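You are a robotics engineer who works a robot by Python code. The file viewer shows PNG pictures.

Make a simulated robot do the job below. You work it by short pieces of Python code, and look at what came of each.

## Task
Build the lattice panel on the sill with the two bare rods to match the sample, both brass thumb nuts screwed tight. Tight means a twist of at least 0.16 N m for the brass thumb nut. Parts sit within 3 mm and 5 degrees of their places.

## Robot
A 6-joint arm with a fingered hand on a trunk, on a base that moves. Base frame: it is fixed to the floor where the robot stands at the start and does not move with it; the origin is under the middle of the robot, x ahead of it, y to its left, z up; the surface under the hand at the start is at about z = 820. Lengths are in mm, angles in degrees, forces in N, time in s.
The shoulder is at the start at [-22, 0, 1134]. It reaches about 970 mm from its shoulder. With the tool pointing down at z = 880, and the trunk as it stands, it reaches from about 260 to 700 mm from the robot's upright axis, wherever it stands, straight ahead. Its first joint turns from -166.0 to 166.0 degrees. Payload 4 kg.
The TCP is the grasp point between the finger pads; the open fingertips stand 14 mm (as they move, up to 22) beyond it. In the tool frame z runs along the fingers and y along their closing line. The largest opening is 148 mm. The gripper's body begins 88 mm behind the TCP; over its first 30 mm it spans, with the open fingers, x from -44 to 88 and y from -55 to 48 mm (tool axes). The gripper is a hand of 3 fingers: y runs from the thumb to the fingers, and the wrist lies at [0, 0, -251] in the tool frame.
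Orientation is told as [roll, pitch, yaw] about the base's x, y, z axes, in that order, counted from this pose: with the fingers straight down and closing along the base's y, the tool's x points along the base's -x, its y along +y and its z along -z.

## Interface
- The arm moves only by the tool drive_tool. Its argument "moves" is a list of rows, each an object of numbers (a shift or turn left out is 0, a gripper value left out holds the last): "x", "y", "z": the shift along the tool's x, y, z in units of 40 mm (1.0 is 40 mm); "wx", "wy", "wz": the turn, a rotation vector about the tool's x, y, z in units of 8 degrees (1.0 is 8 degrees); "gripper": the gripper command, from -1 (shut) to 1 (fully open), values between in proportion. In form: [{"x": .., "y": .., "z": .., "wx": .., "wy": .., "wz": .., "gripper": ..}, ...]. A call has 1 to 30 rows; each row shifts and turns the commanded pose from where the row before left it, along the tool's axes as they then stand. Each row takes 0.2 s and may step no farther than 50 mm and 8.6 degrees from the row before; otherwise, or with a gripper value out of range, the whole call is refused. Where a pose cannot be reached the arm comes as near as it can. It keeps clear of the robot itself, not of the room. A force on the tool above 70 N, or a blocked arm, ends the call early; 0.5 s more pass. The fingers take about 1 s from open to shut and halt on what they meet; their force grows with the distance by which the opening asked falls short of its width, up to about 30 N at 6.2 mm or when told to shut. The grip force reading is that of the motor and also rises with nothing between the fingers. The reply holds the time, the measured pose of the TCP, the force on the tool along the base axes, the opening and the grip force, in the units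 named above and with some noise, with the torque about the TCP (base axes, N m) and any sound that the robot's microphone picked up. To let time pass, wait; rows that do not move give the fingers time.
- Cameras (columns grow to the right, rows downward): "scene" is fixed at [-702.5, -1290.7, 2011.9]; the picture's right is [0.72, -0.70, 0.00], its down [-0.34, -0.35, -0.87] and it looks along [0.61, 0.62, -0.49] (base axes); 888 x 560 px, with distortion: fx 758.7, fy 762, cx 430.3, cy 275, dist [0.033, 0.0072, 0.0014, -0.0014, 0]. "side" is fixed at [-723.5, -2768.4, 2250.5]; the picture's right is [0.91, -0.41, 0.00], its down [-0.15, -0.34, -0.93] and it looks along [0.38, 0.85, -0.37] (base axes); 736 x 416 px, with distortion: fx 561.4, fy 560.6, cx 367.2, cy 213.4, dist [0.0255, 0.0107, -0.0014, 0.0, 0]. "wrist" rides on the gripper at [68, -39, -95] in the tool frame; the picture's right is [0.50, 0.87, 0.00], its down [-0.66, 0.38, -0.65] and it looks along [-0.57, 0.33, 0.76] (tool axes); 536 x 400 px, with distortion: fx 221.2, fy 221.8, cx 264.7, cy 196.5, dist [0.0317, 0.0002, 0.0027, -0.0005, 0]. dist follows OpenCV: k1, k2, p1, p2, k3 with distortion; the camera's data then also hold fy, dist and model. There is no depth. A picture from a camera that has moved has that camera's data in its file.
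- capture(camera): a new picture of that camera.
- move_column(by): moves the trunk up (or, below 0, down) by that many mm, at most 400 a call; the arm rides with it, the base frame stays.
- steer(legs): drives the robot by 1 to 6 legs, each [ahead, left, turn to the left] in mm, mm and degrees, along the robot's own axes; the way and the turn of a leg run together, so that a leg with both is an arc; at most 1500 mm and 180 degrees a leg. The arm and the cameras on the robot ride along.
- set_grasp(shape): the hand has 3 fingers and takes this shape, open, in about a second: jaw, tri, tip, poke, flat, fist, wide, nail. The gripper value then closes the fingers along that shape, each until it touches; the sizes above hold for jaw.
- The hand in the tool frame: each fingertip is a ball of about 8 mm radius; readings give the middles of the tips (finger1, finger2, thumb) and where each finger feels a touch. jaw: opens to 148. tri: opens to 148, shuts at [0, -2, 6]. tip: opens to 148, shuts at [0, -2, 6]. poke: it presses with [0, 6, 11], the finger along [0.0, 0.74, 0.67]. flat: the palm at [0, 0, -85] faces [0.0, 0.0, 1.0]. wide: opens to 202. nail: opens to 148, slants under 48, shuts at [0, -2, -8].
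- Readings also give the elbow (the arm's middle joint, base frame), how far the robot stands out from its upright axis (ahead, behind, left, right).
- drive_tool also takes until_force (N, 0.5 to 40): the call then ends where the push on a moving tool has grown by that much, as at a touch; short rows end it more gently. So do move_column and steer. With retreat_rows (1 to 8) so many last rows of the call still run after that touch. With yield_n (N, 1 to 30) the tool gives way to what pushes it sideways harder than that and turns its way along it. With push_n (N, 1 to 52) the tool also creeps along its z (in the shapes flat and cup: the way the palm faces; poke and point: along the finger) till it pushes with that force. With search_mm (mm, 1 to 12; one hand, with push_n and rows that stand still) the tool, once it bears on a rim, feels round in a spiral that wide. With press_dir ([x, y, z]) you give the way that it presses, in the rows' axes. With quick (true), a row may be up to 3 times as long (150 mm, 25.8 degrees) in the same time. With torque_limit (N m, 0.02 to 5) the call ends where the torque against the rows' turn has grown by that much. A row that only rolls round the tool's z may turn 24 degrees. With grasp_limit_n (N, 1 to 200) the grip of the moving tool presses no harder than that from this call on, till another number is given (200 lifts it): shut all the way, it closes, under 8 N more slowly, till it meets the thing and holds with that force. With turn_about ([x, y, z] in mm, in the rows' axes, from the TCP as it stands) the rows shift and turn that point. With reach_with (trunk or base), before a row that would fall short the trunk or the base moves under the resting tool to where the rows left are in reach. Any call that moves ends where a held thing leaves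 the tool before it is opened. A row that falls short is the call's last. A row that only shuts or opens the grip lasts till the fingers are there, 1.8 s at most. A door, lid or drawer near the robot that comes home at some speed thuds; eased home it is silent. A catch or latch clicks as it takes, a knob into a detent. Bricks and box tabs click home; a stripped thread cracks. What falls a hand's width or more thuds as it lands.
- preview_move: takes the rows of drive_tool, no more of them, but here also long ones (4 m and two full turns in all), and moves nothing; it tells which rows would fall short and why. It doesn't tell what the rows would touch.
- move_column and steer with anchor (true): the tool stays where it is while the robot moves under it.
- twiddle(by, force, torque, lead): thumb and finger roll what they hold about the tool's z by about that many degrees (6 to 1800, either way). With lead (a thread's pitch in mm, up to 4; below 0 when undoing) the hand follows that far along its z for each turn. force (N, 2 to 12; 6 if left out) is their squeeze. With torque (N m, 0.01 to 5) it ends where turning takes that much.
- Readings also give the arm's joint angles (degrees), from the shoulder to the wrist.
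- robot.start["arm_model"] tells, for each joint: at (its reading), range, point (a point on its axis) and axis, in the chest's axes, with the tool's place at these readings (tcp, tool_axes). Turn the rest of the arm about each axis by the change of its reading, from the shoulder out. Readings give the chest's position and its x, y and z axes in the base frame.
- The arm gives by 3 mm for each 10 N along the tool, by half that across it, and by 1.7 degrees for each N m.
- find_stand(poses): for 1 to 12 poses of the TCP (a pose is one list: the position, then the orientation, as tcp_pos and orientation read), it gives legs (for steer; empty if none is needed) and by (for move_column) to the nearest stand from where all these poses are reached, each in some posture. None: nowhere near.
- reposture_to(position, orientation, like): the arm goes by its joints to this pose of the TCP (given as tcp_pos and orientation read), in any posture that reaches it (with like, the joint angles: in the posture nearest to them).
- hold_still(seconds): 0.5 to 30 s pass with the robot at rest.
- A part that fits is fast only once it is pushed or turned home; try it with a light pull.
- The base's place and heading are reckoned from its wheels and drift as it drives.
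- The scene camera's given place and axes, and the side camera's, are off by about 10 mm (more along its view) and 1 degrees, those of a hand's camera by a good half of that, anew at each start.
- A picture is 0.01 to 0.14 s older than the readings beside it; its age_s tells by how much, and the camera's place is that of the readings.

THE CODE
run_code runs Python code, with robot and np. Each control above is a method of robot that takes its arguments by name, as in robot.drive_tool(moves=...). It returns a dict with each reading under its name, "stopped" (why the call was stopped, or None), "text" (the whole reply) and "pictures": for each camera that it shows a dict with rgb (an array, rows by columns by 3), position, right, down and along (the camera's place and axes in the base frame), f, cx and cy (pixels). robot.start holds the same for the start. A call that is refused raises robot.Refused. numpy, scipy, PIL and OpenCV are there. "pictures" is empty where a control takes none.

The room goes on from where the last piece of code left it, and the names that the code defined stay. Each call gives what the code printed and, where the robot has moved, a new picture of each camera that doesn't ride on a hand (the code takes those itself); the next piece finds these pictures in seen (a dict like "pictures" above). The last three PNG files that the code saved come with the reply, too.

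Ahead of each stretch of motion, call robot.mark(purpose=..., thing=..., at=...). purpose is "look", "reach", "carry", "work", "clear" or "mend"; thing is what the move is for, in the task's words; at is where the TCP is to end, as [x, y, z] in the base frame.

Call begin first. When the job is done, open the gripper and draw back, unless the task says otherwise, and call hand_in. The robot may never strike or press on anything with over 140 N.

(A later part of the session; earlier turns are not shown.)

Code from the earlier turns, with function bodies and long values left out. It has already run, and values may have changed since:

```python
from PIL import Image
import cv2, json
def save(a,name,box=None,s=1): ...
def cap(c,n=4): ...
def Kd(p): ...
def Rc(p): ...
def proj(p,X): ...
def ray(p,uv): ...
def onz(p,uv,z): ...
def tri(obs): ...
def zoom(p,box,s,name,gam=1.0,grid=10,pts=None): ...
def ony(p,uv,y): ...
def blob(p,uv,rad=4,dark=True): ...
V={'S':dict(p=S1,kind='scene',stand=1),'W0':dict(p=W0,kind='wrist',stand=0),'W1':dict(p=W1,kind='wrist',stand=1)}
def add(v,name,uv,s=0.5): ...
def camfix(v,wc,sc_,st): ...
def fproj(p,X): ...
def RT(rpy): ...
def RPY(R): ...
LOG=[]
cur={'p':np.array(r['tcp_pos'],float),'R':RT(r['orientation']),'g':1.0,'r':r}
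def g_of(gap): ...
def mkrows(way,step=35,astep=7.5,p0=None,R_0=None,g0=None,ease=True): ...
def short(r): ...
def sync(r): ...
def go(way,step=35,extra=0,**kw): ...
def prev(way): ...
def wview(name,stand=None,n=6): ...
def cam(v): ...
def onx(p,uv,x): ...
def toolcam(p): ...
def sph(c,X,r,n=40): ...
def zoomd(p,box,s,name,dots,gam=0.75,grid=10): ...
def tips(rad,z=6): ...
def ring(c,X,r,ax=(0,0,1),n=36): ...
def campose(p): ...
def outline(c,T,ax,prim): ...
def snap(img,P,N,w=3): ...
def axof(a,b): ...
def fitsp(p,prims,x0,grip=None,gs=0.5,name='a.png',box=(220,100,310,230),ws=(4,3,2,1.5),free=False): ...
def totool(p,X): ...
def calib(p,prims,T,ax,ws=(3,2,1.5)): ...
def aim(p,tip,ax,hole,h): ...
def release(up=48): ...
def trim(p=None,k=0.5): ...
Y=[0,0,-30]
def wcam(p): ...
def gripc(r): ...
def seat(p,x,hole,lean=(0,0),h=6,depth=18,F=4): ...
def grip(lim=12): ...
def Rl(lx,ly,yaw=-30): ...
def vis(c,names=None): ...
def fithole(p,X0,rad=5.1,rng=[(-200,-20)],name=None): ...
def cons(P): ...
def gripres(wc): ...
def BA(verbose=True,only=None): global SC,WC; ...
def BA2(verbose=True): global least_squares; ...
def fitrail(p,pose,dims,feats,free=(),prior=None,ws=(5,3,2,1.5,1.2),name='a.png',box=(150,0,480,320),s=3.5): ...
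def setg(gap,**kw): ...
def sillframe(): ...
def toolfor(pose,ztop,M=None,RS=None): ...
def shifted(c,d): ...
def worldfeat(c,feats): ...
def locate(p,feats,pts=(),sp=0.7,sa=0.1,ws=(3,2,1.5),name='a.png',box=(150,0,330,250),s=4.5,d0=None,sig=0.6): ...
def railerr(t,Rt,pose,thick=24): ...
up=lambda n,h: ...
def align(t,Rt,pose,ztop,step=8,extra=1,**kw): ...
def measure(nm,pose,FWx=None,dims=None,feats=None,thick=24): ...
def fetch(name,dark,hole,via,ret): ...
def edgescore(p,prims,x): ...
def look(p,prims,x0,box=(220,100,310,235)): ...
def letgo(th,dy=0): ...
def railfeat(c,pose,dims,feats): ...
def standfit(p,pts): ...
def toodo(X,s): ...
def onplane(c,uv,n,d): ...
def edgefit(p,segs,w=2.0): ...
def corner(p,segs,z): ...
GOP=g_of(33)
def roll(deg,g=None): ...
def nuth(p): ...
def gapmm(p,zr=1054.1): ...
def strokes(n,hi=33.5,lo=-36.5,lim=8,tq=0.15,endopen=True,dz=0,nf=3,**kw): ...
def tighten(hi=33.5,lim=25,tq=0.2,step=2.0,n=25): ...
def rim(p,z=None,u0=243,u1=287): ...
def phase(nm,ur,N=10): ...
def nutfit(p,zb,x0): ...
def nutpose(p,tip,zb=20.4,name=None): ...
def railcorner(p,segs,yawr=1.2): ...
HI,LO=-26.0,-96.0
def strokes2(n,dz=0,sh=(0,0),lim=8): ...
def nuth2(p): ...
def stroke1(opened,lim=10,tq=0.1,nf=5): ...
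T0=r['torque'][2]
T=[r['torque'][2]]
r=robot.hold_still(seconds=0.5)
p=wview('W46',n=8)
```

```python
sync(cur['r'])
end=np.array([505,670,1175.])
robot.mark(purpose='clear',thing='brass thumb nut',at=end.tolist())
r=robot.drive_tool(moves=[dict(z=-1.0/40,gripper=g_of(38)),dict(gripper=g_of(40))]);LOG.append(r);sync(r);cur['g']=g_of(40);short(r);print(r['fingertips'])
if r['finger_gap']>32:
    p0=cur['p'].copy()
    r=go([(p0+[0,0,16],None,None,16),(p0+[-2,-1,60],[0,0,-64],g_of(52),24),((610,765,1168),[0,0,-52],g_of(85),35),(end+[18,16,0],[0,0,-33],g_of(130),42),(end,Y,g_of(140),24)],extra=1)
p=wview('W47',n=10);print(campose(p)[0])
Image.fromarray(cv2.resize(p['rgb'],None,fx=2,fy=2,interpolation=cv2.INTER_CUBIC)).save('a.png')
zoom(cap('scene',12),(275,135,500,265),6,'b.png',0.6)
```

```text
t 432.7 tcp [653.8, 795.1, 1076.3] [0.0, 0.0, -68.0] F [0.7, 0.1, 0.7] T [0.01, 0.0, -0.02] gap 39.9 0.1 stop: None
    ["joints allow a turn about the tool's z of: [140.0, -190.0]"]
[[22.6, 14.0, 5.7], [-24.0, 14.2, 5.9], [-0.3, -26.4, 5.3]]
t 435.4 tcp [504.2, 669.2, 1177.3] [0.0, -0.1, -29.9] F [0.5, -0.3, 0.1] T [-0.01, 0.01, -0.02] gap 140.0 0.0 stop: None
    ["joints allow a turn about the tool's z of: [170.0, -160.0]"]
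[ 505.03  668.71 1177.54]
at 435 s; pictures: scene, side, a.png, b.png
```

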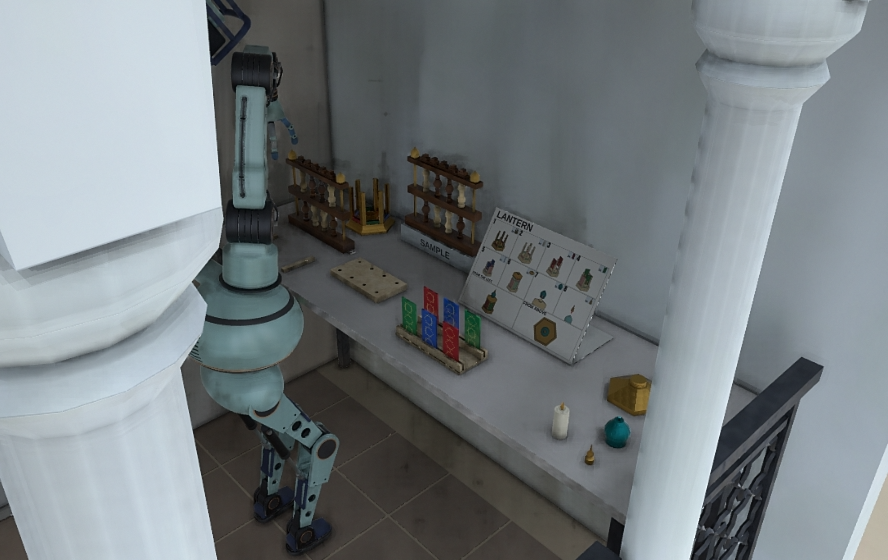

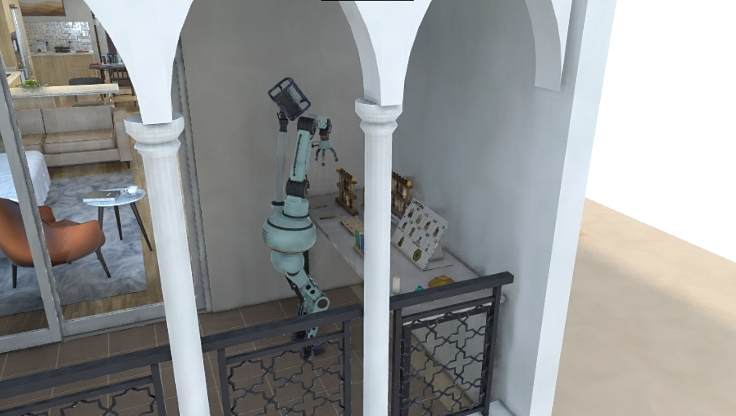

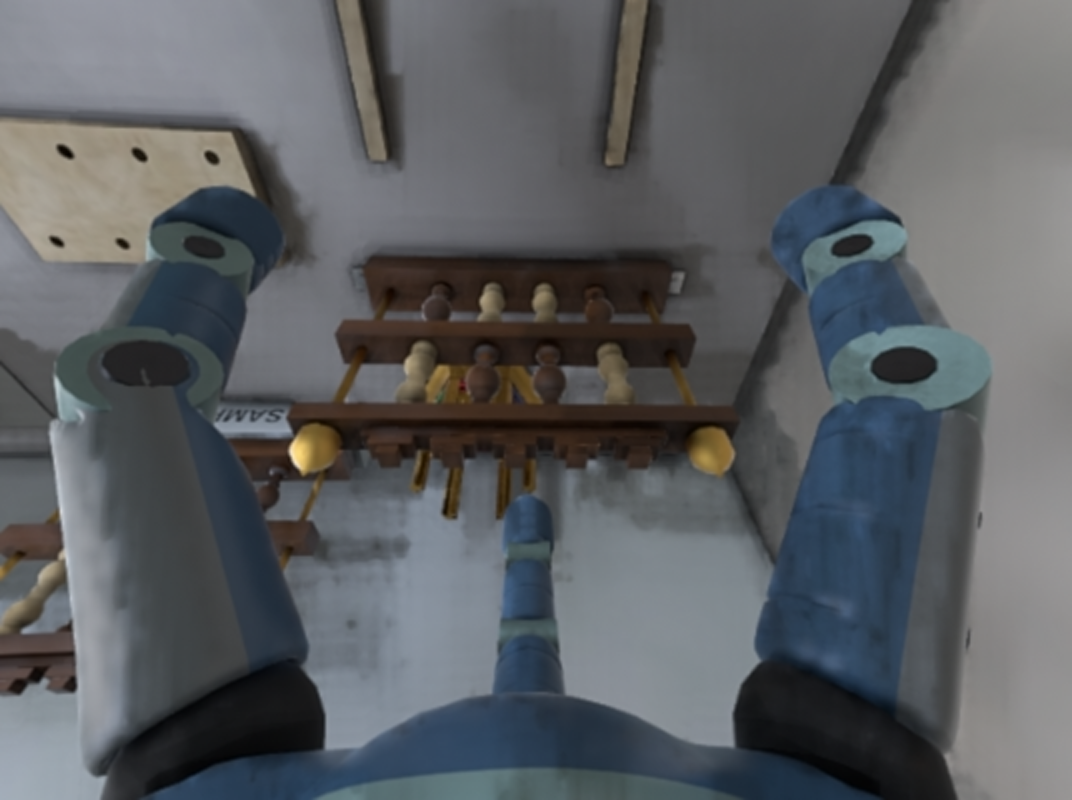

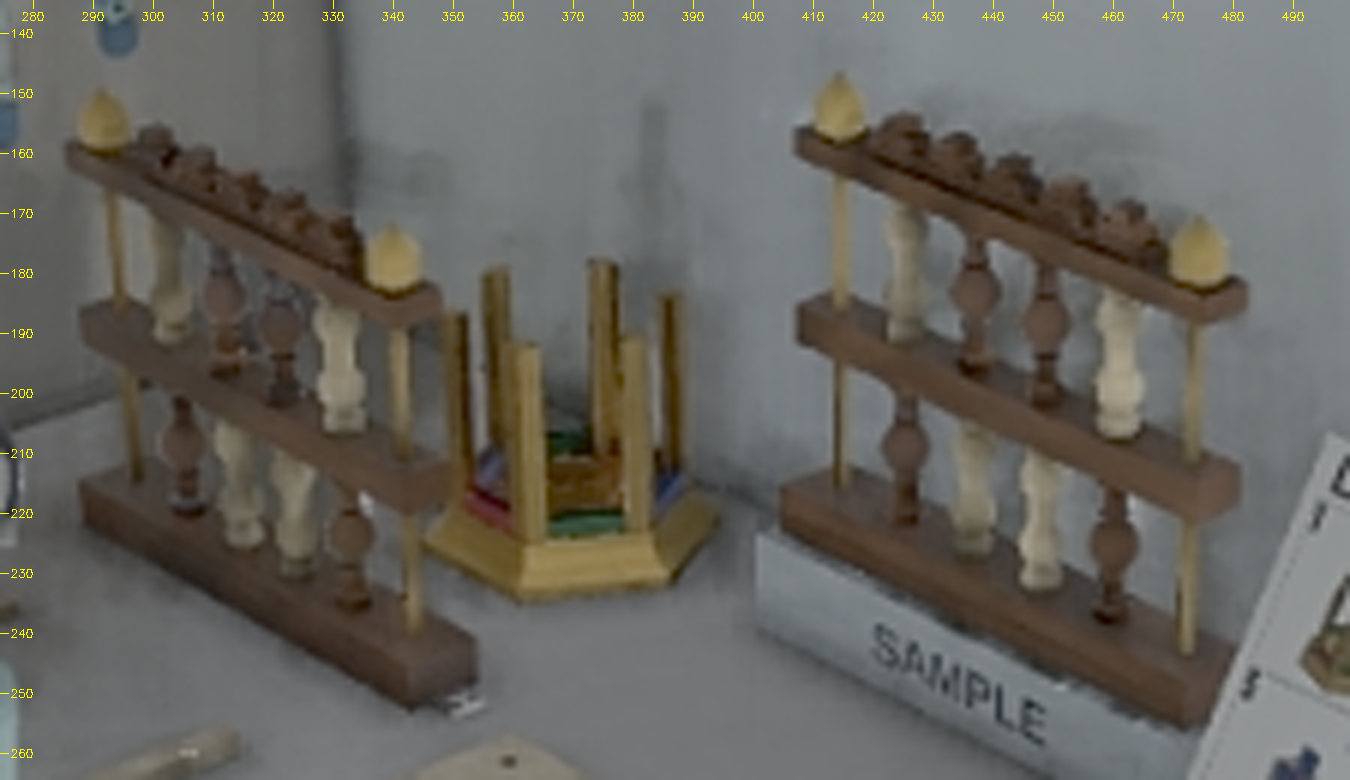

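```python
s0=V['S']['p']['rgb'];s1=cap('scene',12)['rgb']
box=(270,130,670,480)
ims=[]
for im in (s0,s1):
    zoom(im,box,2,'t.png',0.65,grid=0);ims.append(np.array(Image.open('t.png')))
Image.fromarray(np.hstack(ims)).save('a.png')
p=V['W47']['p'];zoom(p,(135,115,385,250),6,'t.png',0.65,grid=0)
Image.open('t.png').rotate(180).save('b.png')
c=wcam(p)
# near edge of each rail's top, taken on the plane of the panel's front
for nm,uv in (('nut tips',[[152.5,237.5],[361.5,238]]),):
    print(nm,onx(c,np.array(uv),653.0))
```

```text
nut tips [[ 653.    524.85 1088.86]
 [ 653.    795.67 1091.23]]
at 435 s; pictures: a.png, t.png, b.png
```

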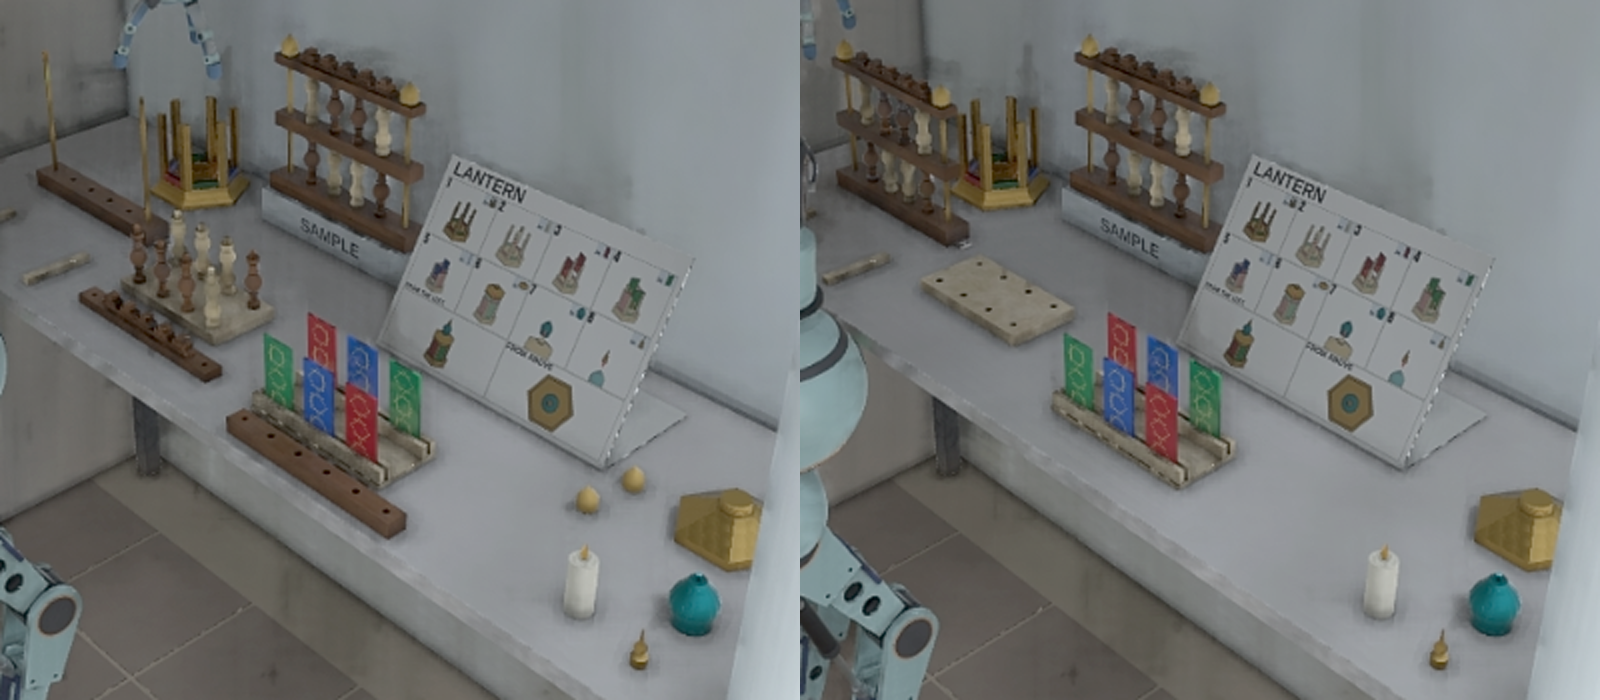

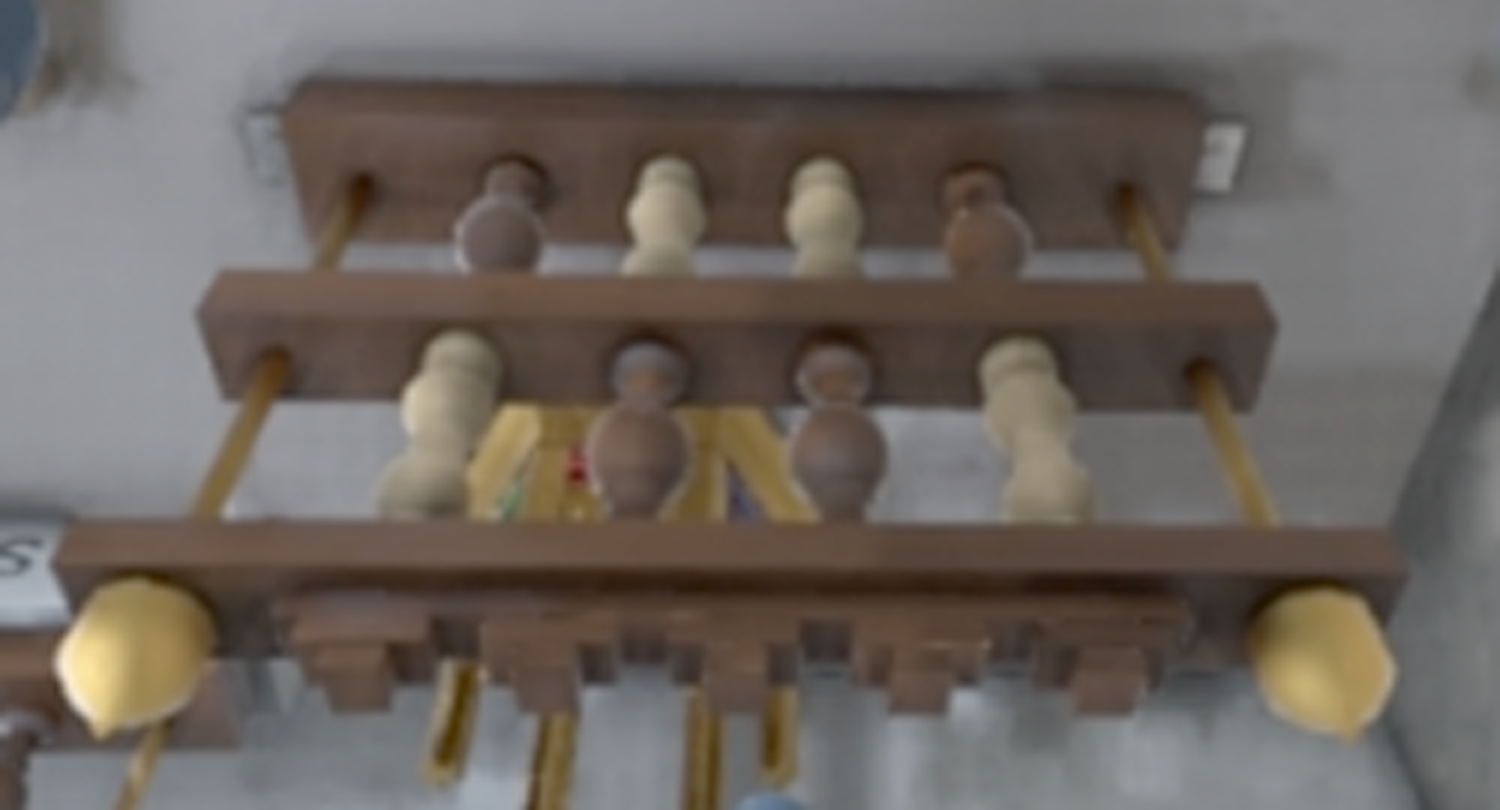

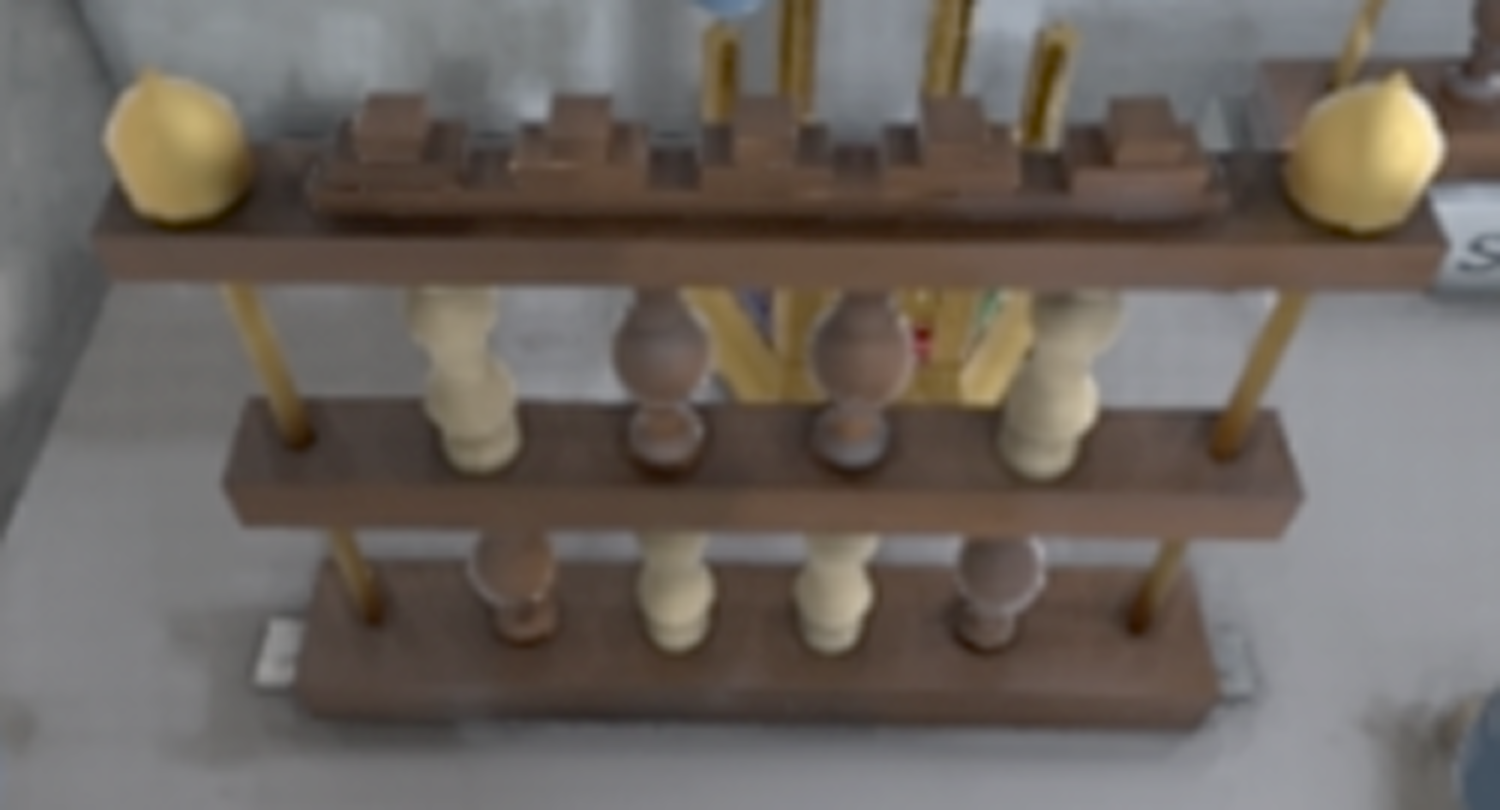

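Request:
hand_in()

```text
Handed in.
```

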